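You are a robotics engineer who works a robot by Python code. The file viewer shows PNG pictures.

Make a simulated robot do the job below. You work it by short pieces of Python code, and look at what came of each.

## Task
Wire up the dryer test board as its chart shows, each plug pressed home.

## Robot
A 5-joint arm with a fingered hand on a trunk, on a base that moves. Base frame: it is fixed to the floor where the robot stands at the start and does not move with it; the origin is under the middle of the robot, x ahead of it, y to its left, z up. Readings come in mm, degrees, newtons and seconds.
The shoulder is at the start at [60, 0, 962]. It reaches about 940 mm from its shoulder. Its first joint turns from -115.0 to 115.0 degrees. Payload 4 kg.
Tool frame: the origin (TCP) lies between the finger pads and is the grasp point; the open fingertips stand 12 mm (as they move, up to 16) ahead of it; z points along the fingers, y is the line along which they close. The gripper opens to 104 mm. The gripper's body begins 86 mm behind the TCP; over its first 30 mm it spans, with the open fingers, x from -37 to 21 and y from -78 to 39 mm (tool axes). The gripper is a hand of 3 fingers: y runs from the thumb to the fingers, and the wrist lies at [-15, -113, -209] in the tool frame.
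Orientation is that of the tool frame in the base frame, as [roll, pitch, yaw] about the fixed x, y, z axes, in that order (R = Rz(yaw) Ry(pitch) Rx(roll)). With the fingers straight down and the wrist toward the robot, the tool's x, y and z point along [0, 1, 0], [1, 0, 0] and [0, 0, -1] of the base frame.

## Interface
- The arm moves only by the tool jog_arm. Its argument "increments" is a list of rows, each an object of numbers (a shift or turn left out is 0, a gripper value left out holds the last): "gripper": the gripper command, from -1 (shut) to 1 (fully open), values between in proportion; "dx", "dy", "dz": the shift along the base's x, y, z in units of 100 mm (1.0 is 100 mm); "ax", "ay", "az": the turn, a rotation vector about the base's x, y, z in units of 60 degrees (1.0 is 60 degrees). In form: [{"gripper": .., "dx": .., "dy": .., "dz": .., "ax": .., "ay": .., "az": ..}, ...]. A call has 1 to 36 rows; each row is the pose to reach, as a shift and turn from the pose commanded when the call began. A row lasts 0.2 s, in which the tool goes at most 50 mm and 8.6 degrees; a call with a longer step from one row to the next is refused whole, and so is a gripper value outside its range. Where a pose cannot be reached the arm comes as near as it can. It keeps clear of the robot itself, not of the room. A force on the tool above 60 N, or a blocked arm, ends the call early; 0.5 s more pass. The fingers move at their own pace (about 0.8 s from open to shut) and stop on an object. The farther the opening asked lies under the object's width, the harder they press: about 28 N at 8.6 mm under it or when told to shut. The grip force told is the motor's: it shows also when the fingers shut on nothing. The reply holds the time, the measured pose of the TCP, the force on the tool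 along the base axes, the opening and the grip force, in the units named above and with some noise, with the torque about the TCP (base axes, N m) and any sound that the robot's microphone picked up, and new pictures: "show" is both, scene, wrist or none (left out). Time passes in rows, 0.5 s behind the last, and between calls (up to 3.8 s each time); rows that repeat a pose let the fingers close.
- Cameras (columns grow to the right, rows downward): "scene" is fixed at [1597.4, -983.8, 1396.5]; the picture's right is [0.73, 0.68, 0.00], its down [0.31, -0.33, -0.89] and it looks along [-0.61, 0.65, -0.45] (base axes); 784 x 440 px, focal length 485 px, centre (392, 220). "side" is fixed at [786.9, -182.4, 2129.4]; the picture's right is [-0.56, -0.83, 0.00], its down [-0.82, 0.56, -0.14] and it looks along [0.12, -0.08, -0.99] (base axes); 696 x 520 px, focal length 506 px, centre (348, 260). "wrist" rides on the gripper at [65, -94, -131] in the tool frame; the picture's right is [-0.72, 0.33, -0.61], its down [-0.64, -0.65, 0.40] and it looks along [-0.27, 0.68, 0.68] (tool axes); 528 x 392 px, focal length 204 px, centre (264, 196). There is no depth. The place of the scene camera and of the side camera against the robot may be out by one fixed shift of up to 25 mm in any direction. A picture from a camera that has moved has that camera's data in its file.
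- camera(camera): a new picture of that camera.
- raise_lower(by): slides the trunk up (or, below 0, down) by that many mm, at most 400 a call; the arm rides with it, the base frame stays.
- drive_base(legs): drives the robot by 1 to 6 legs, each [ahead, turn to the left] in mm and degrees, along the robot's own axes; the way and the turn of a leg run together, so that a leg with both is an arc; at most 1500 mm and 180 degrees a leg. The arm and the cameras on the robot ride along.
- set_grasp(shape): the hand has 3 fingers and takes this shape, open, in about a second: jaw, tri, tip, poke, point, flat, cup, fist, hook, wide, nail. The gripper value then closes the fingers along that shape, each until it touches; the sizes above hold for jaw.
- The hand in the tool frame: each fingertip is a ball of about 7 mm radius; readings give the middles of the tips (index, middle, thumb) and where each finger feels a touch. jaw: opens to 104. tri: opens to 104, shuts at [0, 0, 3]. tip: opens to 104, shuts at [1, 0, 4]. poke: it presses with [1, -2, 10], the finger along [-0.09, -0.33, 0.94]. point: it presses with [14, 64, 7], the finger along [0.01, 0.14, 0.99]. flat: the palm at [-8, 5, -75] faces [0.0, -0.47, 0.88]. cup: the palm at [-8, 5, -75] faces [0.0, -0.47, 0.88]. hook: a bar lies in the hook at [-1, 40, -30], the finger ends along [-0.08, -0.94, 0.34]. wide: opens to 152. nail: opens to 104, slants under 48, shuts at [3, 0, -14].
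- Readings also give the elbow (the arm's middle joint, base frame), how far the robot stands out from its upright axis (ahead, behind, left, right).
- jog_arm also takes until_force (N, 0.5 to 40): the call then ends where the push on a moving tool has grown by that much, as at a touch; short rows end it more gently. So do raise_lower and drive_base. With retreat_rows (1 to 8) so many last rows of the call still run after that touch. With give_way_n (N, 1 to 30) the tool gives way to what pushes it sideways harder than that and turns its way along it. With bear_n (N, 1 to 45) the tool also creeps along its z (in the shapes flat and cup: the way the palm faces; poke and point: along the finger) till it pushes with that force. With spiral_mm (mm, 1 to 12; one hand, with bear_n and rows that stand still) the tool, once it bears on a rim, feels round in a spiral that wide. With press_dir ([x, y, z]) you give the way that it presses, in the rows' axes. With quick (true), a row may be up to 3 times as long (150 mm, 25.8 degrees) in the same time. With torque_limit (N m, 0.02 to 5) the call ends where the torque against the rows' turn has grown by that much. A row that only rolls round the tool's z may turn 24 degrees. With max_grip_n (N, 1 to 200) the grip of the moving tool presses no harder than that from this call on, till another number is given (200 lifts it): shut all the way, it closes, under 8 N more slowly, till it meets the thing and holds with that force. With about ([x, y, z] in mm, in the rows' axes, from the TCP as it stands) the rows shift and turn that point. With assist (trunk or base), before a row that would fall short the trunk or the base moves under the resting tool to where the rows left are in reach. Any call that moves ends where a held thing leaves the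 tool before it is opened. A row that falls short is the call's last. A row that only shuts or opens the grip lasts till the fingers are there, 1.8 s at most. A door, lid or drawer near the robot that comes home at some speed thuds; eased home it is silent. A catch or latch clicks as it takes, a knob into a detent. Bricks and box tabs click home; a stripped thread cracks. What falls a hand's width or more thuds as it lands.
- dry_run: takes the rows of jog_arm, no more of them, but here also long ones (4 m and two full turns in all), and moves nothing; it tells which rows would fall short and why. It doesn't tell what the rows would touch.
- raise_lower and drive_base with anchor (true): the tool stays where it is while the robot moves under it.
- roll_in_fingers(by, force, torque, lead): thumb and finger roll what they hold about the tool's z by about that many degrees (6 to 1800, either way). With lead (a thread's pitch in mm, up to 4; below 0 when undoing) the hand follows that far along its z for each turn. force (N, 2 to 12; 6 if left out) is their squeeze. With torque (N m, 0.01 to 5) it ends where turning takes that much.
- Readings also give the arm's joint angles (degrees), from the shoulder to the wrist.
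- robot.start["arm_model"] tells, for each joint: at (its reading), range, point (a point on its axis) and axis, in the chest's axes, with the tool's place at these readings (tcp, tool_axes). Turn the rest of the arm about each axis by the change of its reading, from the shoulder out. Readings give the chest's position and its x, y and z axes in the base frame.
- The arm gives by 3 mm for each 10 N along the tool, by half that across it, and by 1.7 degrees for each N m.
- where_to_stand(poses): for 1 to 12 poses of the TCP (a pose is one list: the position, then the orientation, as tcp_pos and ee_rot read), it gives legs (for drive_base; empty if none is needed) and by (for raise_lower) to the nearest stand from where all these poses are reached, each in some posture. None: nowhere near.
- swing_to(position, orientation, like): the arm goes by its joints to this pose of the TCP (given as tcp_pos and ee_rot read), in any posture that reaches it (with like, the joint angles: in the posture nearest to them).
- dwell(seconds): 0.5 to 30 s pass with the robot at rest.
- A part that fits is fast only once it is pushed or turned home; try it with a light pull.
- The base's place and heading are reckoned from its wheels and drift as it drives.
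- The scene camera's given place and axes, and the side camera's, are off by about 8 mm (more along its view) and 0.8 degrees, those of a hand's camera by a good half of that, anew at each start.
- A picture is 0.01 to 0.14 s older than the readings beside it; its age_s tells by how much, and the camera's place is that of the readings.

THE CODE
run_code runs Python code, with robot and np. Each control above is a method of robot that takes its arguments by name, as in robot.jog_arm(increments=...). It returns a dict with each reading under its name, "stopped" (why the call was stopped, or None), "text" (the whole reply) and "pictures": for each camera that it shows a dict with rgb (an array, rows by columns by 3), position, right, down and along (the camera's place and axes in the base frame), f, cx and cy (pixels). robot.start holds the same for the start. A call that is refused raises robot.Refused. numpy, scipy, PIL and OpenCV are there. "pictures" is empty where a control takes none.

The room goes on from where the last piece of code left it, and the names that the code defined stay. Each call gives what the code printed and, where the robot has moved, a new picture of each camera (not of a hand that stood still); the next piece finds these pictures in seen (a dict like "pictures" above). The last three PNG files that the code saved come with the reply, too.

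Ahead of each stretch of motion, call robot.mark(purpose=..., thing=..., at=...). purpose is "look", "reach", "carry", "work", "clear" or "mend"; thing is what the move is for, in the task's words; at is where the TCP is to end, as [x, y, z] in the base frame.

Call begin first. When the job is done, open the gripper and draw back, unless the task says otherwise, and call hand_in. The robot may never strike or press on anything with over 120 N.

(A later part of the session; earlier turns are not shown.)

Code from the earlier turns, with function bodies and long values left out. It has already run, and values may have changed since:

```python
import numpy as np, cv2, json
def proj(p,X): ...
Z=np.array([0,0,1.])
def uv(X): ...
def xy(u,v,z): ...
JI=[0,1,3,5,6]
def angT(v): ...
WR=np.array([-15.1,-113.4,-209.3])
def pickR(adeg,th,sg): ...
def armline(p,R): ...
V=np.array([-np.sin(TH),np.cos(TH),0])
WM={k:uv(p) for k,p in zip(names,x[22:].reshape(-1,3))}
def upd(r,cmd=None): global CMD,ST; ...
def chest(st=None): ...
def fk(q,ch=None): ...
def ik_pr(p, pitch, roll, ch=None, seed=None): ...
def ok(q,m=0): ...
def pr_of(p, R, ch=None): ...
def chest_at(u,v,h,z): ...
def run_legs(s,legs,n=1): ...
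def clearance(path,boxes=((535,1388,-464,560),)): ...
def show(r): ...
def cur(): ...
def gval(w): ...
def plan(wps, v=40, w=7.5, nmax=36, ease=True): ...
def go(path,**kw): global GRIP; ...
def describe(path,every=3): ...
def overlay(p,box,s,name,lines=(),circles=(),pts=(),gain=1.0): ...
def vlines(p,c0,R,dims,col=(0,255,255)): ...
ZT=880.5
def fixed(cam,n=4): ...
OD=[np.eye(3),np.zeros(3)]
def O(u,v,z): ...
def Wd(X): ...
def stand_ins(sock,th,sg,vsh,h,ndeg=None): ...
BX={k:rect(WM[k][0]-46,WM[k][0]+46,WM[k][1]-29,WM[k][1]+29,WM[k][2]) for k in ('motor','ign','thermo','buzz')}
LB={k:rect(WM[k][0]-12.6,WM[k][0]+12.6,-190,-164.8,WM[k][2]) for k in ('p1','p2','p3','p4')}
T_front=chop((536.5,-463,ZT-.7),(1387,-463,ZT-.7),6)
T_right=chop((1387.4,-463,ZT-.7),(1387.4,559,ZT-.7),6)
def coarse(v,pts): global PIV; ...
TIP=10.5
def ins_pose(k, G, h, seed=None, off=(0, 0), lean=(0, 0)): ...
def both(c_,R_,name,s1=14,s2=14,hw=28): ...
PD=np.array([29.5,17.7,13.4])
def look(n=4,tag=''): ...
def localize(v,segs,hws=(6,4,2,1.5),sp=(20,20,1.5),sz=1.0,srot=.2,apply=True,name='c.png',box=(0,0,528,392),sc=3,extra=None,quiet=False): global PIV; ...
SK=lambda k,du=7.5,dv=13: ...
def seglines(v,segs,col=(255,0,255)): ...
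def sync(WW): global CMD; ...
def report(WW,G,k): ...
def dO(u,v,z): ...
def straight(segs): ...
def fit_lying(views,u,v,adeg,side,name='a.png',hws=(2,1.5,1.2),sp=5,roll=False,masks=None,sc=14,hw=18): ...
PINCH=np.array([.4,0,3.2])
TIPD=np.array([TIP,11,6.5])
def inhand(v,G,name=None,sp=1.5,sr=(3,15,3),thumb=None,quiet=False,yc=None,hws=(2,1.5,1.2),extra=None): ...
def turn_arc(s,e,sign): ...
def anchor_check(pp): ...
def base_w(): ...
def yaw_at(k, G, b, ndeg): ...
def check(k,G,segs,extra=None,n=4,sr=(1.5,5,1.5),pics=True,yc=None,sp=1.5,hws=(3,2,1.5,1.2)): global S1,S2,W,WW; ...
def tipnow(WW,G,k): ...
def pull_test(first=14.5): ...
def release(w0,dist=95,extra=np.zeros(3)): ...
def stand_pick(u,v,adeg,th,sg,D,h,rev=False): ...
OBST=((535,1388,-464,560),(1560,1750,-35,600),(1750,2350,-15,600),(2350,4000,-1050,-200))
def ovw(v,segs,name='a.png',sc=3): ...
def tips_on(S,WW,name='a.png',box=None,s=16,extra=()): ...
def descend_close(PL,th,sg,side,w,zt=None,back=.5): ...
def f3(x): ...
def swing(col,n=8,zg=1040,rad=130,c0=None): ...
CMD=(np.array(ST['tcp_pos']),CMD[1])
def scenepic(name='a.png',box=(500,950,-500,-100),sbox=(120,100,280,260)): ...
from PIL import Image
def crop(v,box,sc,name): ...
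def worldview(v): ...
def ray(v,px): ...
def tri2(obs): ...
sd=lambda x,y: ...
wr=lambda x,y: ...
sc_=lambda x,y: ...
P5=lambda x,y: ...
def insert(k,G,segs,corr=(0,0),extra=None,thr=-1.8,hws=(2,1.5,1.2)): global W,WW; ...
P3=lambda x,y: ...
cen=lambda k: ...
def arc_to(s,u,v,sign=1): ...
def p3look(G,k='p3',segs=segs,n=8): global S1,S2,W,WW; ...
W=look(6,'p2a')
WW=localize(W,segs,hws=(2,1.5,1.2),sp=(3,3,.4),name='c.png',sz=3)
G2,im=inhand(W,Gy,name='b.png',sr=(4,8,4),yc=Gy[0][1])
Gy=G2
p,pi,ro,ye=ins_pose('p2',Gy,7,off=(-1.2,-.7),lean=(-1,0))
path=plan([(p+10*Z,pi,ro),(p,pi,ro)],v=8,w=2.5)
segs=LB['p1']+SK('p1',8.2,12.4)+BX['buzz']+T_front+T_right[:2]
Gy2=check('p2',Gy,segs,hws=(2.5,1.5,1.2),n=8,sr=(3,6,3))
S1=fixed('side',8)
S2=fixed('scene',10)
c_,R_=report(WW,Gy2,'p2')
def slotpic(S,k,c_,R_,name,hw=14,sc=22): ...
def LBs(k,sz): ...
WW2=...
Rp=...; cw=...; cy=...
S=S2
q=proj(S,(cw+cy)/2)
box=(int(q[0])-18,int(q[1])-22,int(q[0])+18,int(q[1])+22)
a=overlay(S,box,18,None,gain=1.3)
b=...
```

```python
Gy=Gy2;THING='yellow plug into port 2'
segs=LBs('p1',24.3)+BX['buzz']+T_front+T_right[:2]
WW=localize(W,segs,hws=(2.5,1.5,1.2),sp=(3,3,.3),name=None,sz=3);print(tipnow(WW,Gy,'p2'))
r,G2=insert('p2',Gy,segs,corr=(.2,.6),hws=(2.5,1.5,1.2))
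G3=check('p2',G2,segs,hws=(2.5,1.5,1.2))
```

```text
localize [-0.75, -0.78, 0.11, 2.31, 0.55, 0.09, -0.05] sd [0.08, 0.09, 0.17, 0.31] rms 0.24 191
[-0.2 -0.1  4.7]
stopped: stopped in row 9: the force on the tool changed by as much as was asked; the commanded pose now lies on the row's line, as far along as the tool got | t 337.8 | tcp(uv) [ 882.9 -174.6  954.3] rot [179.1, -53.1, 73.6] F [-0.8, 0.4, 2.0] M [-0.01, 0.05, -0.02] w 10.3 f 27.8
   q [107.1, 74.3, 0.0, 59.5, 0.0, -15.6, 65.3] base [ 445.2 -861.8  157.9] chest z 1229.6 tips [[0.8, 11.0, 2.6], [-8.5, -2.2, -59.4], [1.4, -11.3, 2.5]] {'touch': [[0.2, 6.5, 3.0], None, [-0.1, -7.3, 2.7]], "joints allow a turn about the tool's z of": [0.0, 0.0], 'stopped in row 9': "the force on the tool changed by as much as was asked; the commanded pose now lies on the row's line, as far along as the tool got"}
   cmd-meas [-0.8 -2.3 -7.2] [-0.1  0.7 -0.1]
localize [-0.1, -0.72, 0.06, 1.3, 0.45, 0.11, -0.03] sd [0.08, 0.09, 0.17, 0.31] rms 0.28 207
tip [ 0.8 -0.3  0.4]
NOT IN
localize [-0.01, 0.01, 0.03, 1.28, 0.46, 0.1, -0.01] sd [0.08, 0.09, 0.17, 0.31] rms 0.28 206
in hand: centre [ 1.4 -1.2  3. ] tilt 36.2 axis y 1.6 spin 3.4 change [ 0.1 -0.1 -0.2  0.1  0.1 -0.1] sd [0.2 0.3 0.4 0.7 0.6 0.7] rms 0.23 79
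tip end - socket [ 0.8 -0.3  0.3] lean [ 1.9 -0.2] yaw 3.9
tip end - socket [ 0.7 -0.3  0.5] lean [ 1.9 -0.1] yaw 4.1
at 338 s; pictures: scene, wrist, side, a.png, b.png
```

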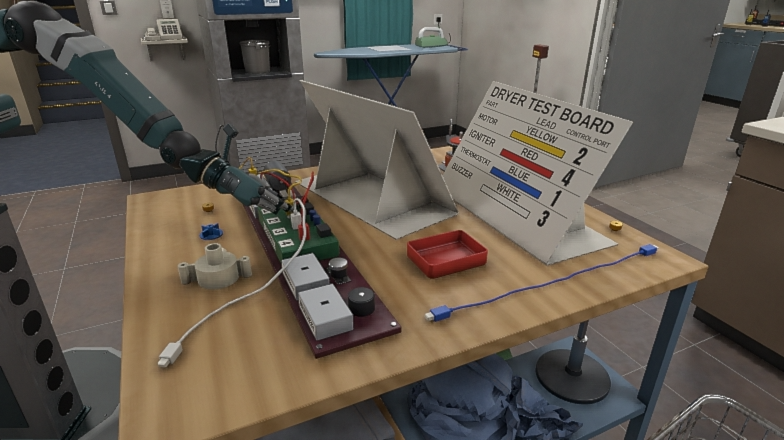

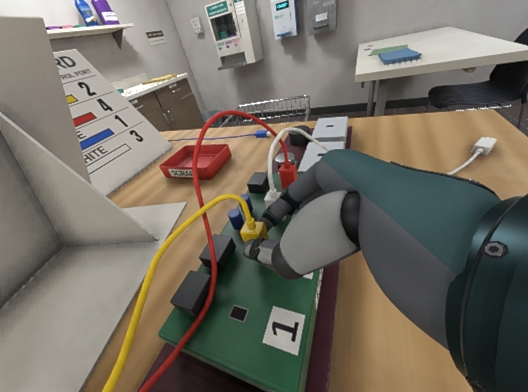

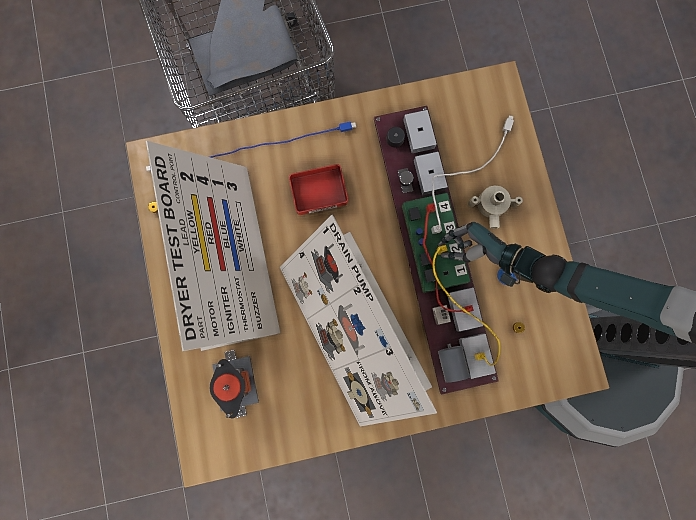

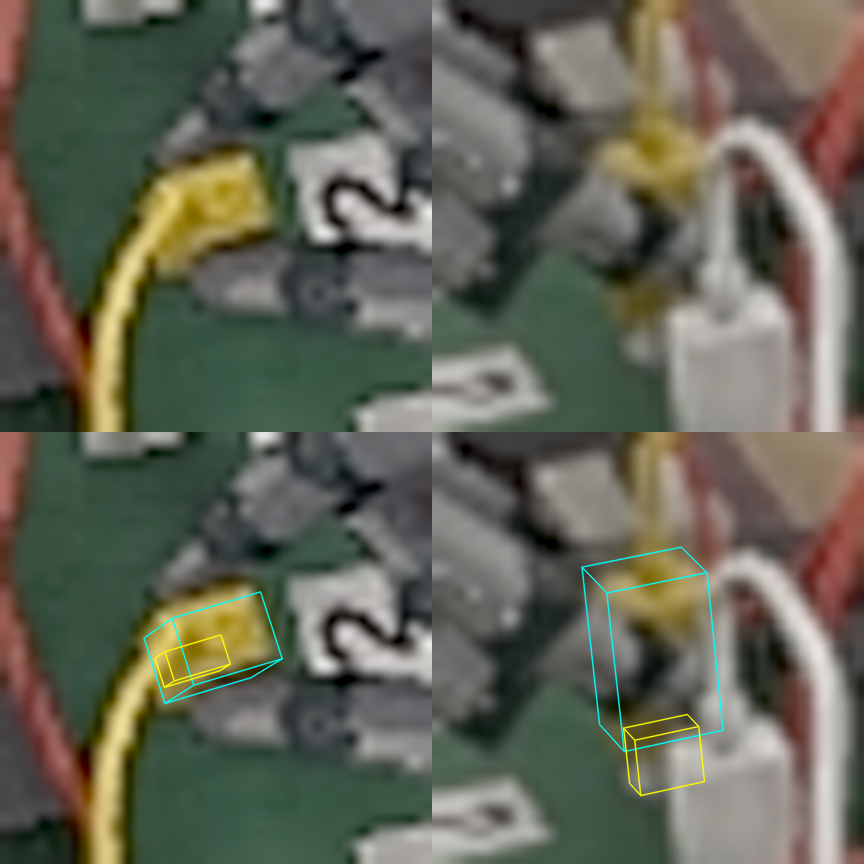

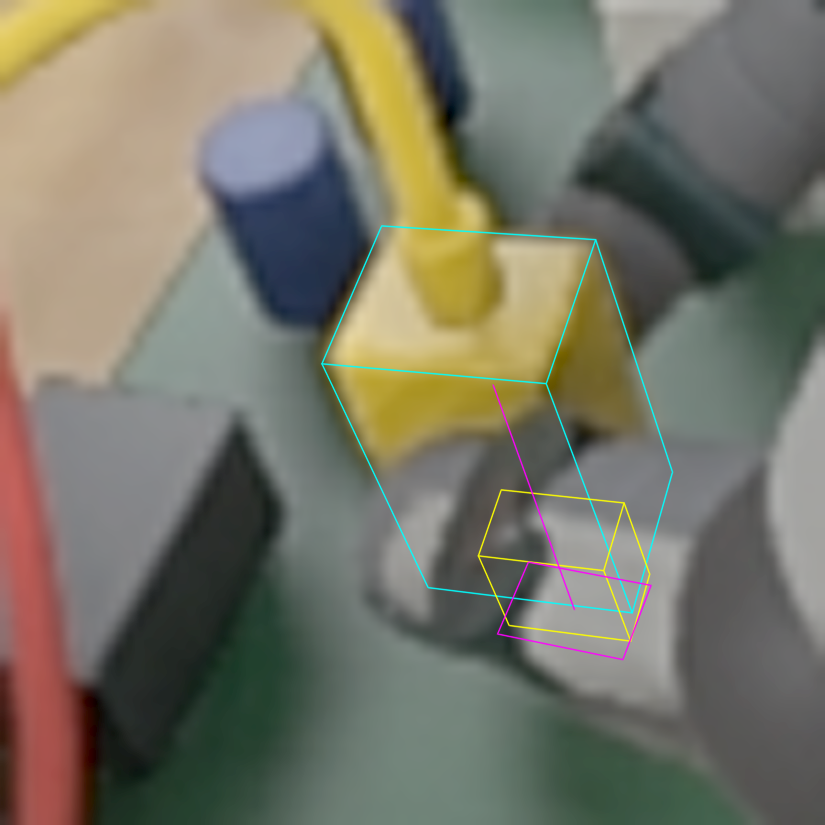

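```python
S1=fixed('side',12);S2=fixed('scene',12)
def refpic(k,h,ref,box=18):
    Rp=np.stack([-Z,V,np.cross(-Z,V)],1);cy=xy(WM[k][0],WM[k][1],WM[k][2]+h+TIP+PD[0]/2)
    for S,nm in ((S1,'a.png'),(S2,'b.png')):
        cs=[xy(WM[j][0],WM[j][1],WM[j][2]+PD[0]/2) for j in ref];q=proj(S,np.mean(cs+[cy],0));bx=(int(q[0])-box,int(q[1])-box-4,int(q[0])+box,int(q[1])+box+4)
        L=vlines(S,cy,Rp,PD)+vlines(S,cy-Z*(PD[0]/2+TIP/2),Rp,TIPD,(255,255,0))+seglines(S,SK(k,7.4,11.6))
        for c in cs: L+=vlines(S,c,Rp,PD)
        Image.fromarray(np.hstack([overlay(S,bx,18,None,gain=1.3),overlay(S,bx,18,None,L,gain=1.3)])).save(nm)
refpic('p2',-2,['p3'])
```

```text
at 338 s; pictures: a.png, b.png
```

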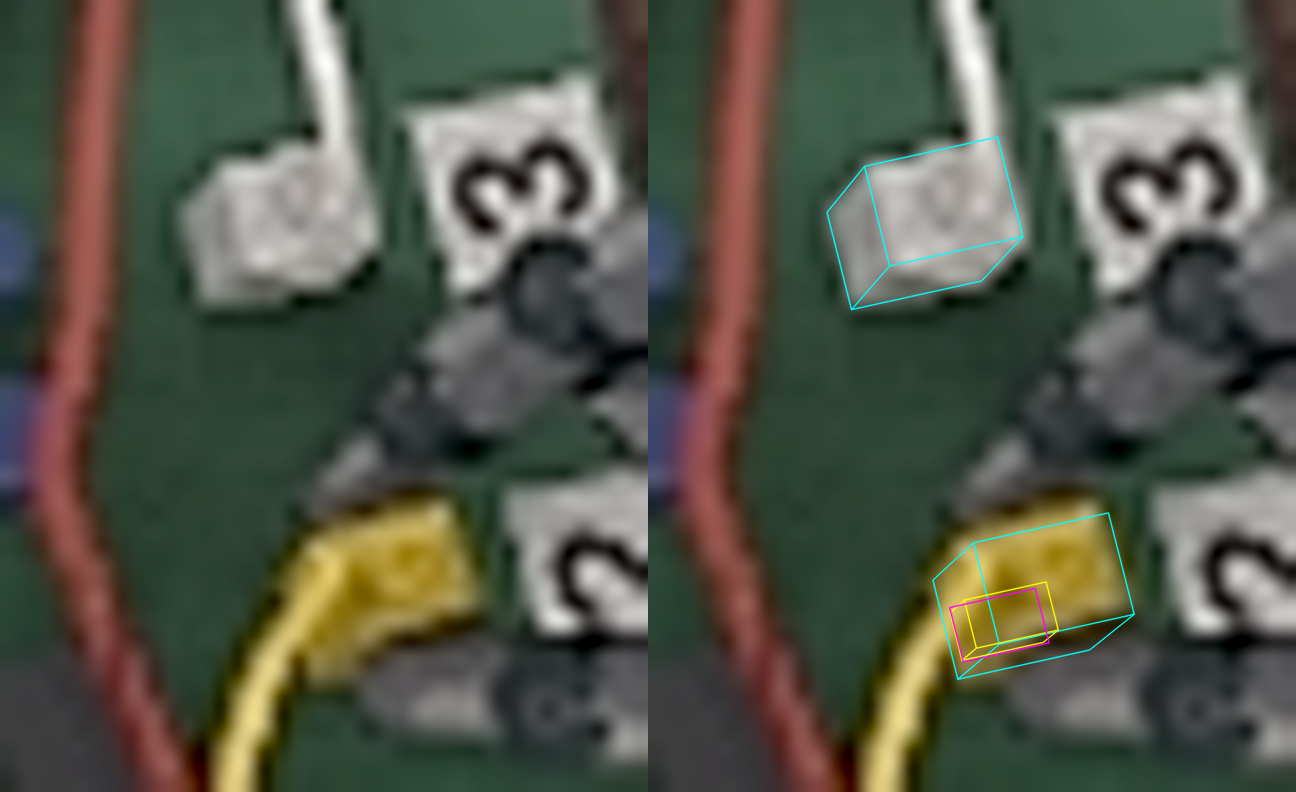

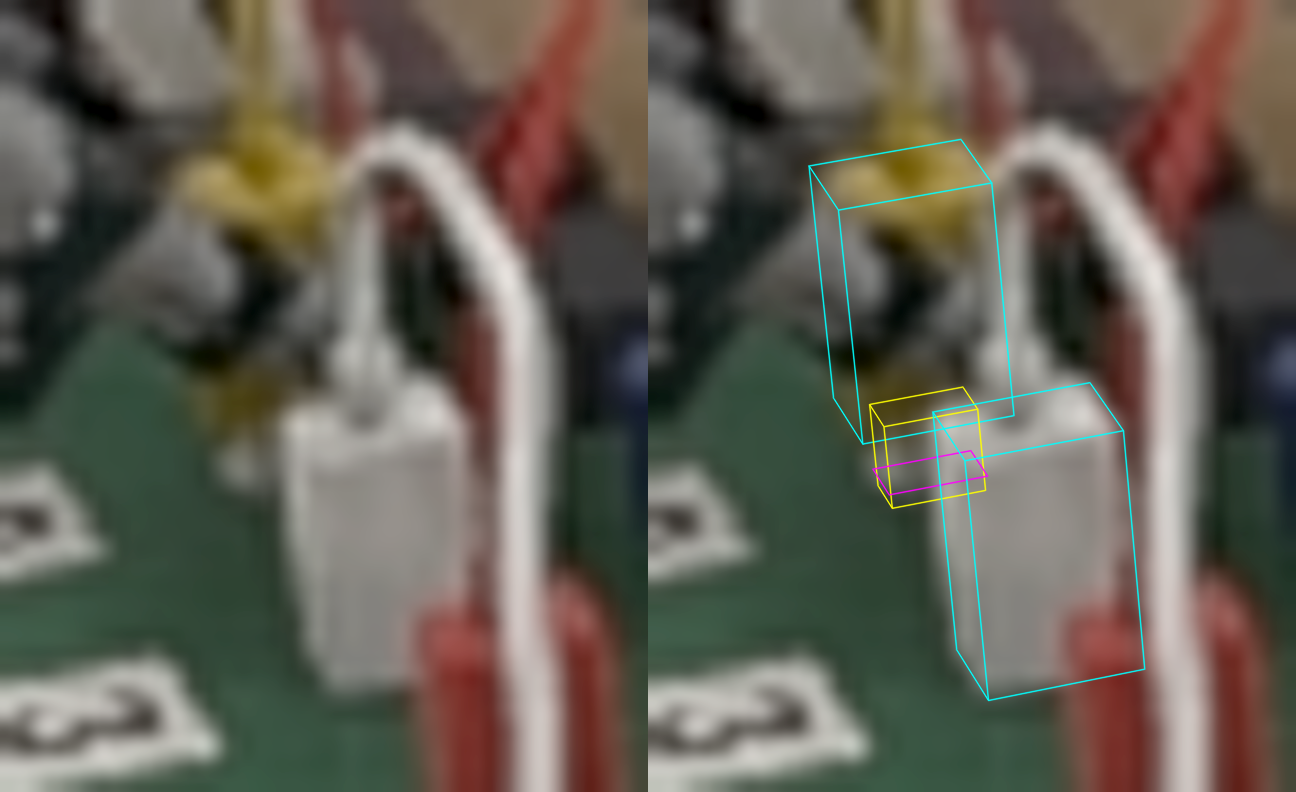

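```python
r=go(straight([(dO(-.7,-.6,-18),1.5)]),until_force=24);print('heard',r.get('heard'))
G3=check('p2',G3,segs,hws=(2.5,1.5,1.2),pics=False,yc=-.3)
S1=fixed('side',8);S2=fixed('scene',8);refpic('p2',-TIP,['p3'])
```

```text
stopped: None | t 340.6 | tcp(uv) [ 881.3 -177.5  944.6] rot [178.7, -53.4, 73.9] F [-1.0, -1.1, 12.5] M [0.02, -0.04, -0.07] w 10.7 f 28.4
   q [107.1, 75.9, 0.0, 58.5, 0.0, -16.4, 65.2] base [ 445.3 -862.2  157.8] chest z 1230.0 tips [[2.0, 9.2, 3.1], [-8.5, -2.2, -59.4], [2.5, -11.1, 2.3]] {'touch': [[2.0, 7.1, 3.5], None, [2.6, -8.1, 2.8]], "joints allow a turn about the tool's z of": [0.0, 0.0], 'heard': 'snap'}
   cmd-meas [ 1.   2.3 -8.3] [-0.3  0.2  0. ]
heard snap
localize [0.53, -0.47, 0.0, 0.75, 0.49, 0.02, -0.0] sd [0.09, 0.08, 0.17, 0.28] rms 0.24 199
in hand: centre [ 2.4 -0.6  3.2] tilt 37.6 axis y 2.1 spin 2.6 change [ 1.1  0.6  0.3 -0.9  1.4  0.2] sd [0.2 0.3 0.4 0.8 0.6 0.7] rms 0.19 82
tip end - socket [ 0.5 -1.3 -9.6] lean [2.2 0. ] yaw 4.1
tip end - socket [ 1.2  0.2 -8.9] lean [2.6 1.4] yaw 3.3
at 341 s; pictures: scene, wrist, side, a.png, b.png
```

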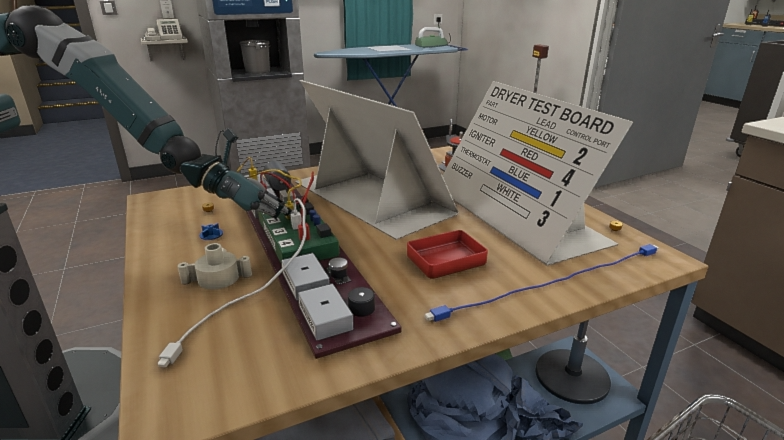

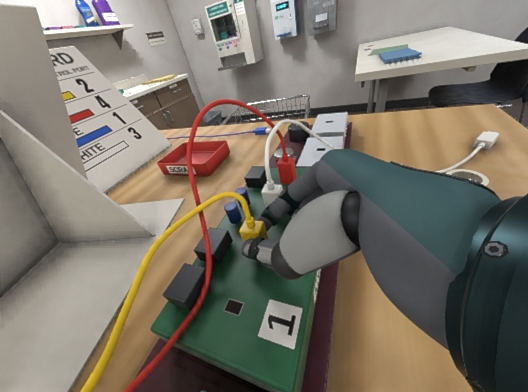

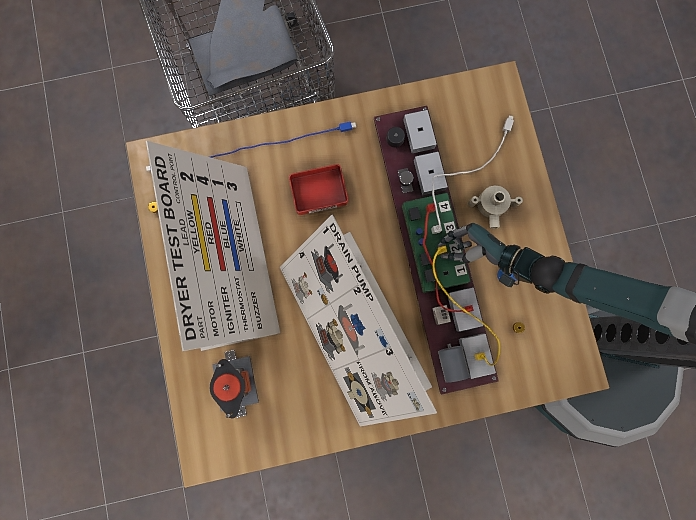

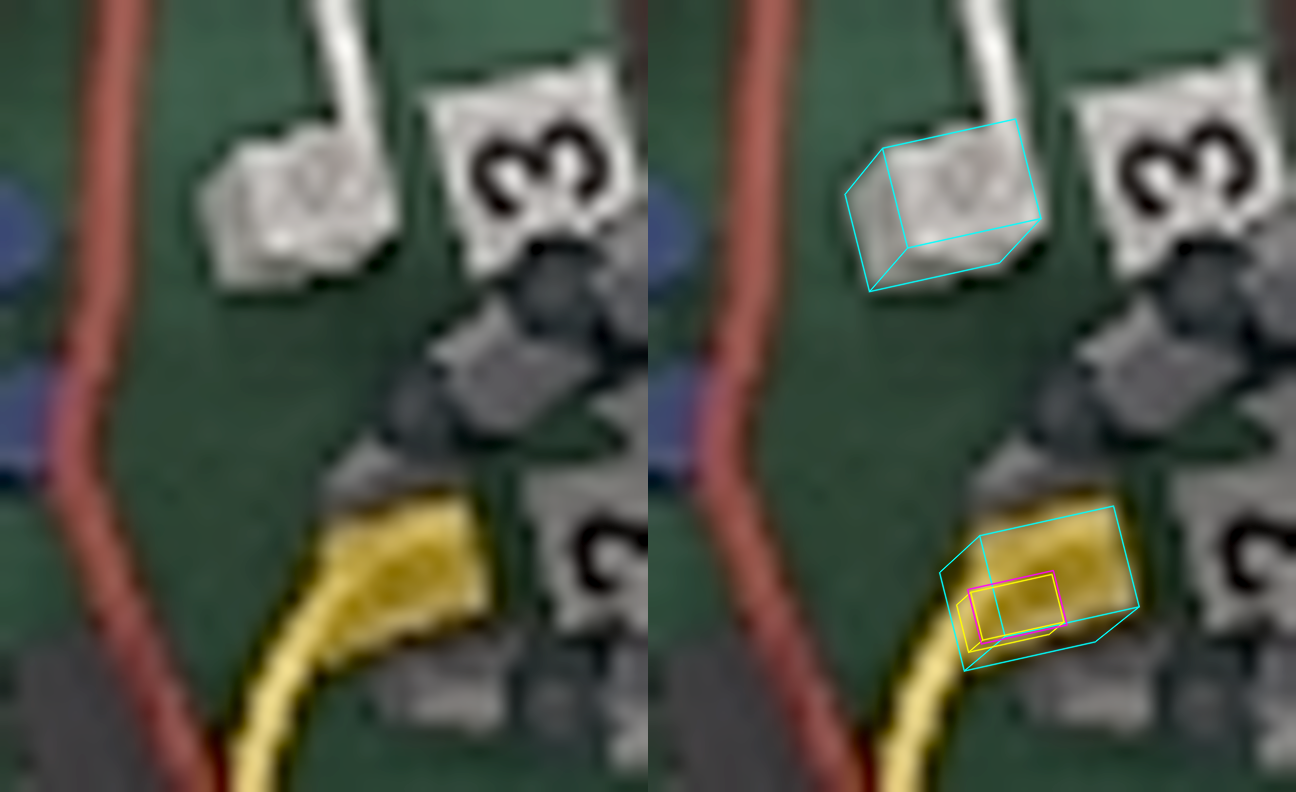

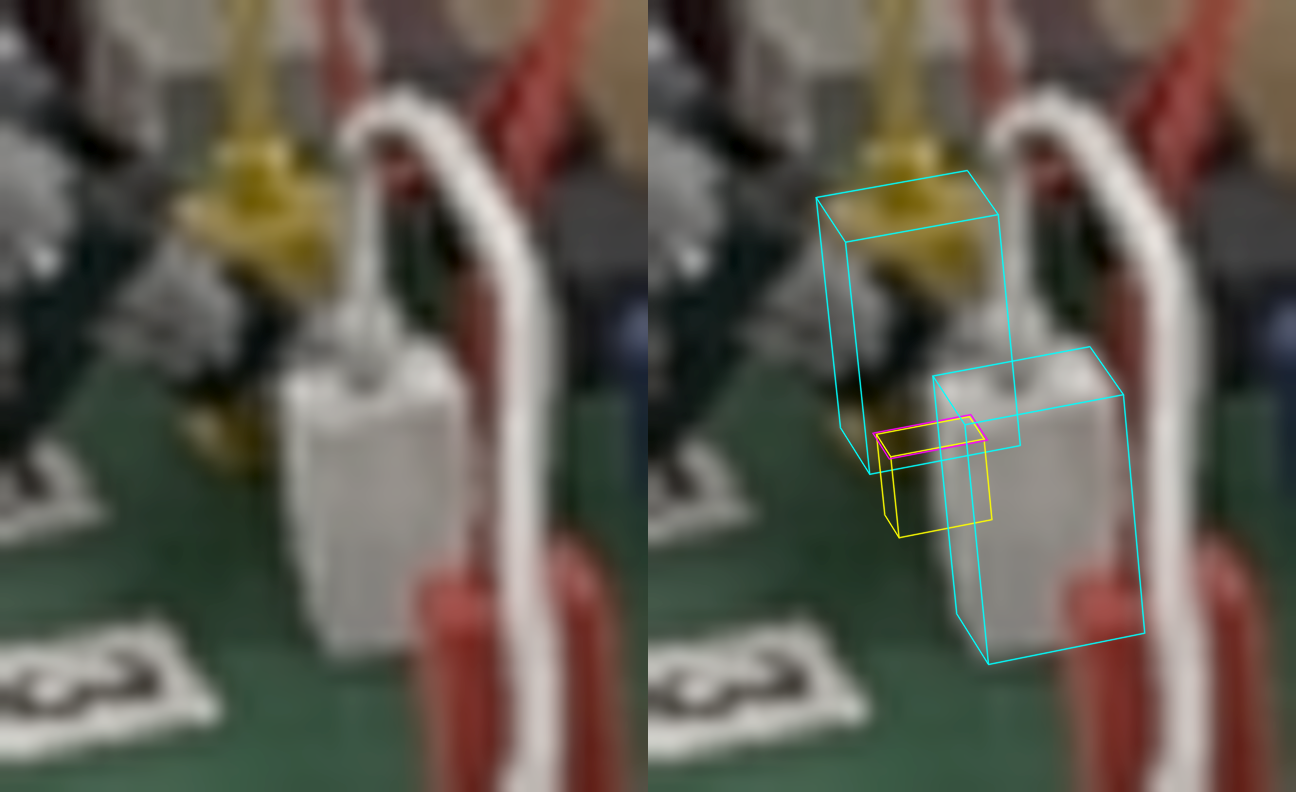

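```python
f=pull_test(13.5);print('pull',f)
W=look(2,'pt');WW=localize(W,segs,hws=(2.5,1.5,1.2),sp=(3,3,.3),name=None,sz=3);G4,_=inhand(W,G3,sr=(2,5,2),yc=-.3,quiet=True);t=tipnow(WW,G4,'p2');print(t)
if f<-1.8 and t[2]<-7:
    THING='yellow plug';r=release(12,dist=90,extra=dO(0,0,22))
    W=look(3,'rel');ovw(W,LB['p1']+LB['p2']+LB['p3']+LB['p4']+BX['buzz']+T_front+T_right,'a.png',3)
    S1=fixed('side',8);S2=fixed('scene',8);PW=fit_lying([S1,S2],1222,-398,-32,False,name='b.png')[0]
```

```text
stopped: None | t 342.0 | tcp(uv) [ 880.6 -176.2  945.7] rot [179.5, -52.8, 73.4] F [0.7, -0.2, -5.9] M [-0.02, 0.0, -0.04] w 10.6 f 28.3
   q [107.1, 74.9, 0.0, 59.3, 0.0, -15.6, 65.2] base [ 446.1 -860.   157.9] chest z 1229.4 tips [[0.7, 10.8, 3.2], [-8.5, -2.2, -59.4], [-0.1, -11.1, 1.9]] {'mean force': [0.34, -0.24, -4.82], 'touch': [[0.8, 6.8, 2.7], None, [-0.4, -6.9, 2.2]], "joints allow a turn about the tool's z of": [0.0, 0.0]}
   cmd-meas [1.6 0.9 4.1] [ 0.3 -0.2 -0.1]
pull -4.82
localize [-0.55, -0.15, -0.04, 0.8, 0.54, 0.14, 0.02] sd [0.08, 0.08, 0.17, 0.29] rms 0.25 205
[ 1.5  0.1 -8.8]
stopped: None | t 345.5 | tcp(uv) [ 883.4 -248.6 1023.4] rot [178.9, -53.1, 70.3] F [-0.3, -0.4, 1.1] M [0.02, 0.04, 0.01] w 33.9 f 0.1
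   q [110.7, 56.9, 0.0, 83.0, 0.0, -21.7, 65.2] base [ 446.5 -861.7  157.9] chest z 1228.9 tips [[-0.4, 25.2, 4.0], [-9.1, -3.8, -47.2], [0.3, -26.2, 2.6]] {"joints allow a turn about the tool's z of": [0.0, 0.0]}
   cmd-meas [3.6 1.5 0.4] [-0.   0.1 -0.2]
lying [1218.5 -396.7  -33.6    0.8   -0.8    0.6] sd [0.3 0.1 0.5 0.2 0.4 0.4] rms 0.26 126
at 345 s; pictures: scene, wrist, side, a.png, b.png
```

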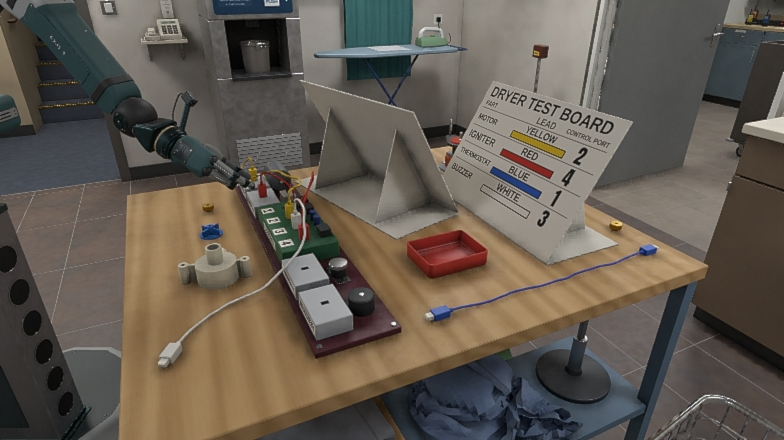

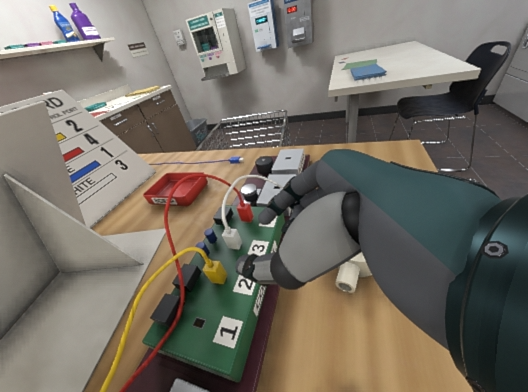

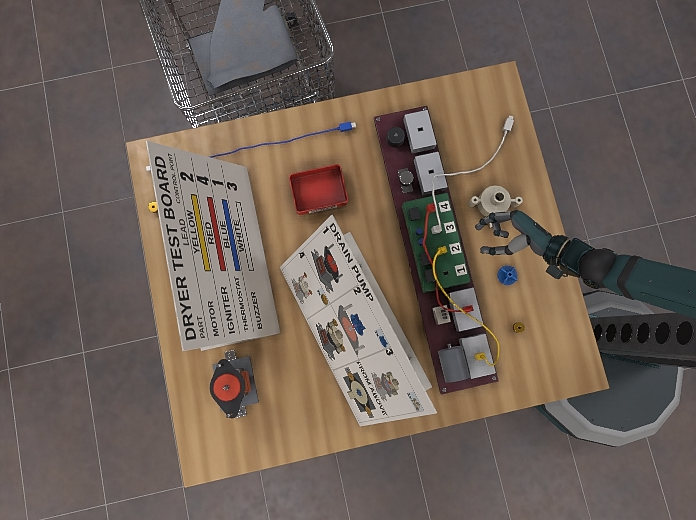

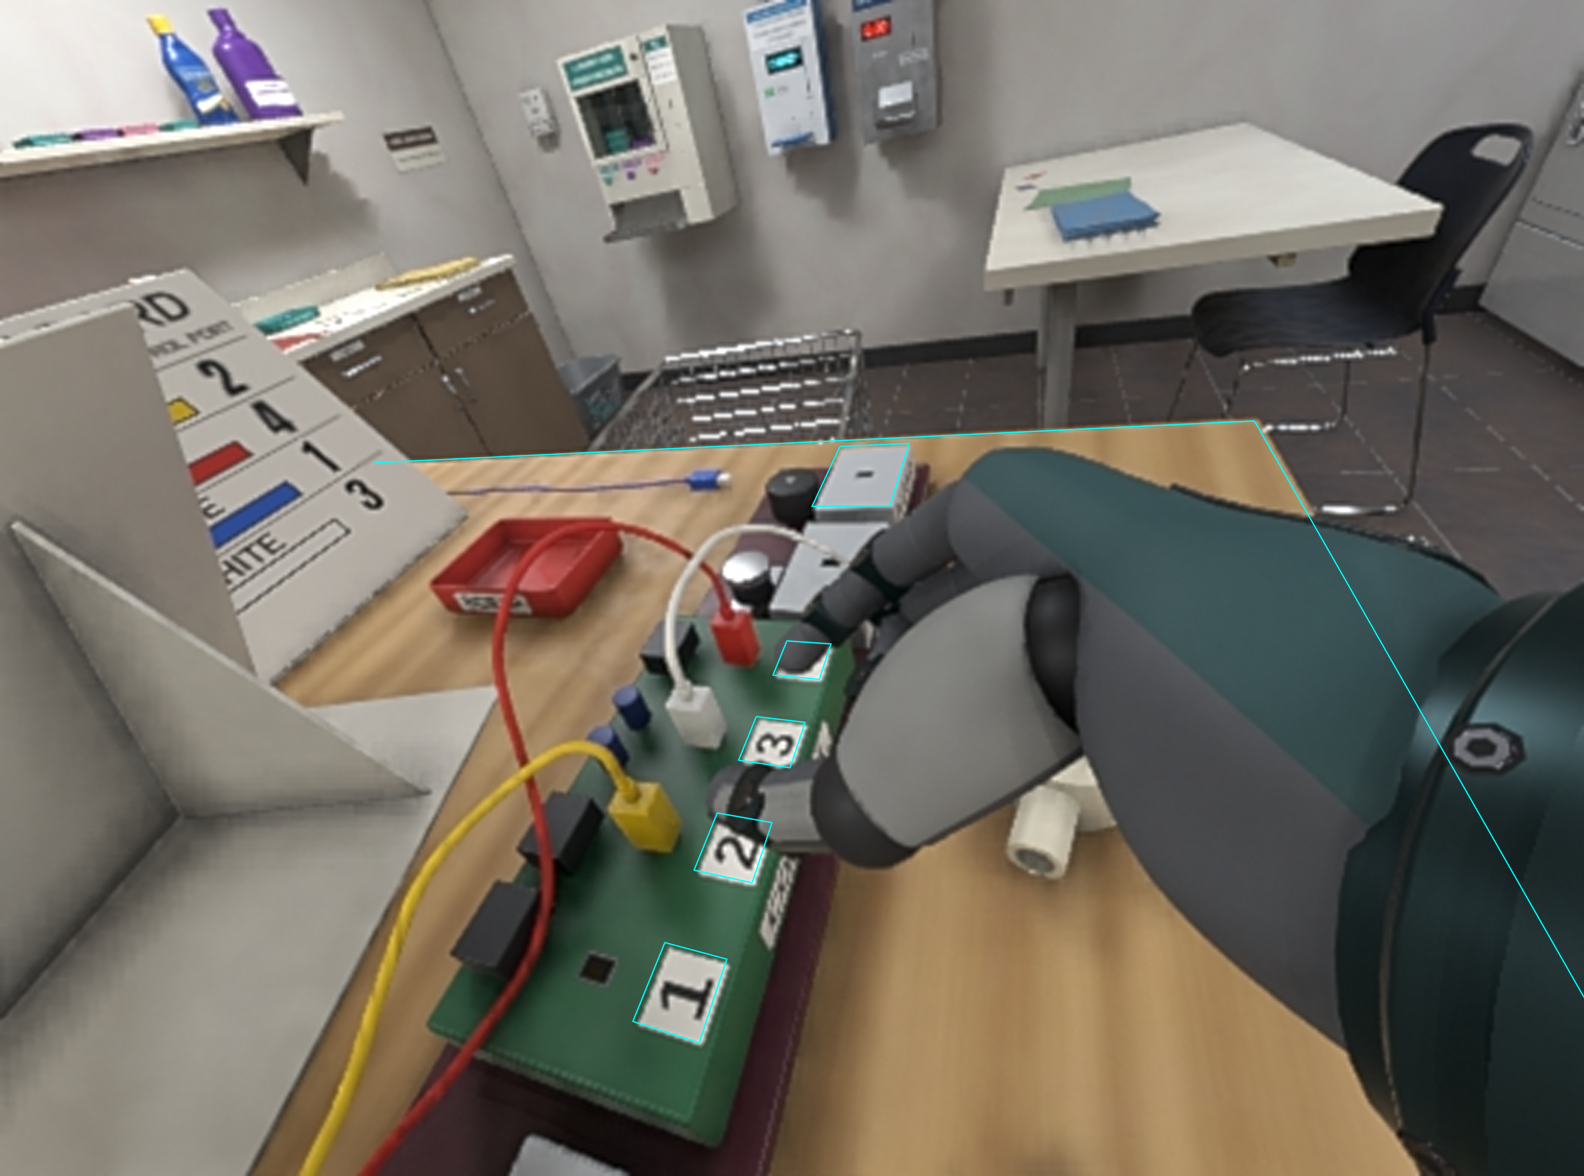

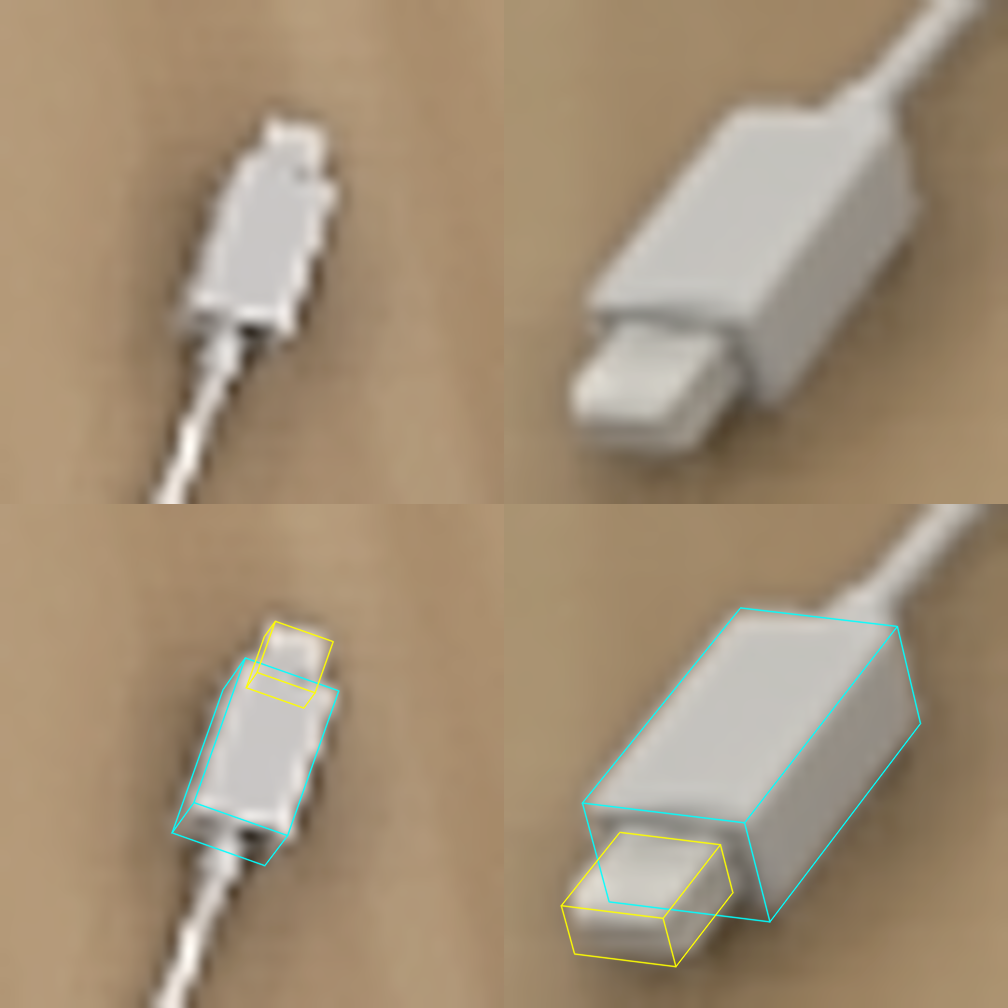

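```python
WW=localize(W,LBs('p1',24.5)+LBs('p2',24.5)+LBs('p3',24.5)+BX['buzz']+T_right[:4],hws=(2.5,1.5,1.2),sp=(3,3,1),name=None,sz=3);s=base_w();print(s)
PW=np.array([1218.5,-396.7,-33.6]);TH_=47
R=pickR(PW[2],TH_,-1);w,d,el=armline(xy(PW[0],PW[1],890),R);print(uv(w),angT(-d),el)
h=204
for _ in range(3):
    e=stand_pick(*PW,TH_,-1,622,h,True);lg=arc_to(s,e[0],e[1],-1);pp=run_legs(s,lg,10);h=pp[-1][2]
print(e,lg,pp[-1],clearance(pp,OBST))
ch2=chest_at(*pp[-1],chest()[0][2]);p2=xy(PW[0],PW[1],ZT+8.5)-R@PINCH;pi,ro,er=pr_of(p2,R,ch2);q2=ik_pr(p2,pi,ro,ch2);print(pi,ro,er,q2[JI])
qh=ik_pr(p2+135*Z,pi-10,ro,ch2);print(qh[JI])
for b in [s]+list(pp[1::2]):
    t,Rr=fk(qh,chest_at(*b,chest()[0][2]))[:2];print(uv(t),uv(t+Rr@WR),uv(t+Rr@np.array([65,-94,-131.])))
print('buzzer stand',stand_ins(WM['buzz'],TH_-3,-1,-772,152))
```

```text
localize [-1.22, -0.15, -0.23, 2.61, 0.48, 0.3, 0.01] sd [0.08, 0.27, 0.2, 0.52] rms 0.21 227
[ 463.2 -803.4  154.5]
[1145.2 -211.8 1021.7] 100.54289577788121 33.00172340177176
[1312.7 -796.7  206.4] [[-879.3116504495019, 51.8908498938473]] [1312.7 -796.7  206.4] -3.7732474741990814
146.99940836201617 -119.07592826894859 [ 0.  -0.2  0.3] [ 105.5   81.8   51.8  103.3 -119.1]
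[ 105.5   55.9   74.1   97.1 -119.1]
[ 718.7 -479.1 1025.9] [ 800.9 -326.1 1189.3] [ 791.2 -438.8 1178.7]
[ 820.8 -499.3 1025.9] [ 874.1 -334.  1189.3] [ 884.9 -446.6 1178.7]
[ 924.9 -500.8 1025.9] [ 947.6 -328.6 1189.3] [ 978.4 -437.5 1178.7]
[1027.6 -483.5 1025.9] [1018.8 -310.  1189.3] [1068.8 -411.6 1178.7]
[1125.4 -448.  1025.9] [1085.5 -278.9 1189.3] [1153.  -369.8 1178.7]
[1215.3 -395.5 1025.9] [1145.6 -236.3 1189.3] [1228.3 -313.6 1178.7]
buzzer stand (array([ 688.2, -800.2,  152. ]), np.float64(677.9292544105014))
at 345 s; pictures: none, as the robot has not moved
```

```python
THING='white plug'
for _ in range(3):
    e=stand_pick(*PW,TH_,-1,632,h,True);lg=arc_to(s,e[0],e[1],-1);pp=run_legs(s,lg,10);h=pp[-1][2]
print(e,lg,clearance(pp,OBST))
ch2=chest_at(*pp[-1],chest()[0][2]);pi,ro,er=pr_of(p2,R,ch2);qh=ik_pr(p2+130*Z,pi-9,ro,ch2);th_=fk(qh,chest())[0]
path=plan([(O(835,-325,1055),80,-25),(th_,pi-9,ro,gval(36))],v=40,w=8.0);describe(path,4)
assert all(ok(k[3]) for k in path) and min((k[0]+k[1]@np.array([65,-94,-131.]))[2] for k in path)>1100
robot.mark(purpose='reach',thing=THING,at=[float(x) for x in O(*uv(p2))])
r=go(path)
r=robot.drive_base(legs=lg);upd(r);show(r);print(base_w(),Wd(CMD[0]),cur()[1:])
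W=look(4,'wh');ovw(W,BX['buzz']+T_front+T_right,'a.png',3)
```

```text
[1315.2 -807.9  204.9] [[-880.122409415987, 50.38139339635546]] 6.088774402673039
29 rows; all in range: True
[ 883.5 -251.1 1026.1] wrist [ 774.6 -425.3 1147.3] cam [ 789.  -313.  1158.2] q [110.6  55.8  82.8 -18.4  61.9] g -0.31
[ 854.8 -283.8 1040.8] wrist [ 777.4 -416.9 1222.9] cam [ 759.9 -311.6 1183.7] q [110.2  48.5  82.2   4.7  34.7] g -0.31
[ 826.1 -317.8 1050. ] wrist [ 783.8 -395.7 1271.4] cam [ 733.4 -326.3 1196.8] q [109.3  47.1  75.8  27.8   7.9] g -0.31
[ 797.3 -353.  1054. ] wrist [ 787.1 -370.2 1291.6] cam [ 713.6 -354.8 1206.3] q [107.9  49.3  68.1  48.6 -18.2] g -0.31
[ 768.2 -389.6 1052.8] wrist [ 783.4 -348.4 1287.2] cam [ 705.6 -389.  1215. ] q [106.4  52.5  63.   66.  -44.1] g -0.31
[ 738.5 -428.3 1046.7] wrist [ 773.2 -335.9 1263.8] cam [ 712.1 -420.3 1218.3] q [105.   55.   62.3  79.9 -69.9] g -0.31
[ 707.9 -469.3 1035.3] wrist [ 760.1 -335.5 1225.7] cam [ 730.5 -443.4 1205.7] q [104.   56.8  65.5  91.1 -96. ] g -0.31
[ 680.1 -507.4 1020.8] wrist [ 750.3 -345.5 1181.3] cam [ 750.4 -458.9 1172.2] q [ 103.8   58.8   69.7   99.5 -119.1] g -0.31
[ 680.1 -507.4 1020.8] wrist [ 750.3 -345.5 1181.3] cam [ 750.4 -458.9 1172.2] q [ 103.8   58.8   69.7   99.5 -119.1] g -0.31
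stopped: None | t 351.9 | tcp(uv) [ 677.4 -507.7 1020.2] rot [-171.2, -40.3, -107.7] F [-0.3, 0.8, -0.6] M [0.04, -0.04, -0.01] w 33.9 f 0.1
   q [103.9, 58.5, 0.0, 70.4, 0.0, 98.9, -119.0] base [ 446.6 -861.6  157.8] chest z 1228.9 tips [[-0.4, 25.2, 4.0], [-9.1, -3.8, -47.2], [0.3, -26.2, 2.6]] {"joints allow a turn about the tool's z of": [0.0, 0.0]}
   cmd-meas [2.7 0.3 0.6] [-0.2  0.1  0.1]
stopped: None | t 356.9 | tcp(uv) [1148.1 -416.1 1019.9] rot [-171.3, -40.4, -56.9] F [-0.3, 0.1, -0.5] M [0.01, 0.03, -0.02] w 33.9 f 0.1
   q [103.9, 58.5, 0.0, 70.3, 0.0, 99.0, -119.0] base [1276.4 -819.8 -151.3] chest z 1230.1 tips [[-0.4, 25.2, 4.0], [-9.1, -3.8, -47.2], [0.3, -26.2, 2.6]] {'cut short': 'leg 1'}
[1294.2 -810.   205.4] [1189.7 -399.5 1020.8] (np.float64(137.88914119851896), np.float64(-118.85819955580281))
at 357 s; pictures: scene, wrist, side, a.png
```

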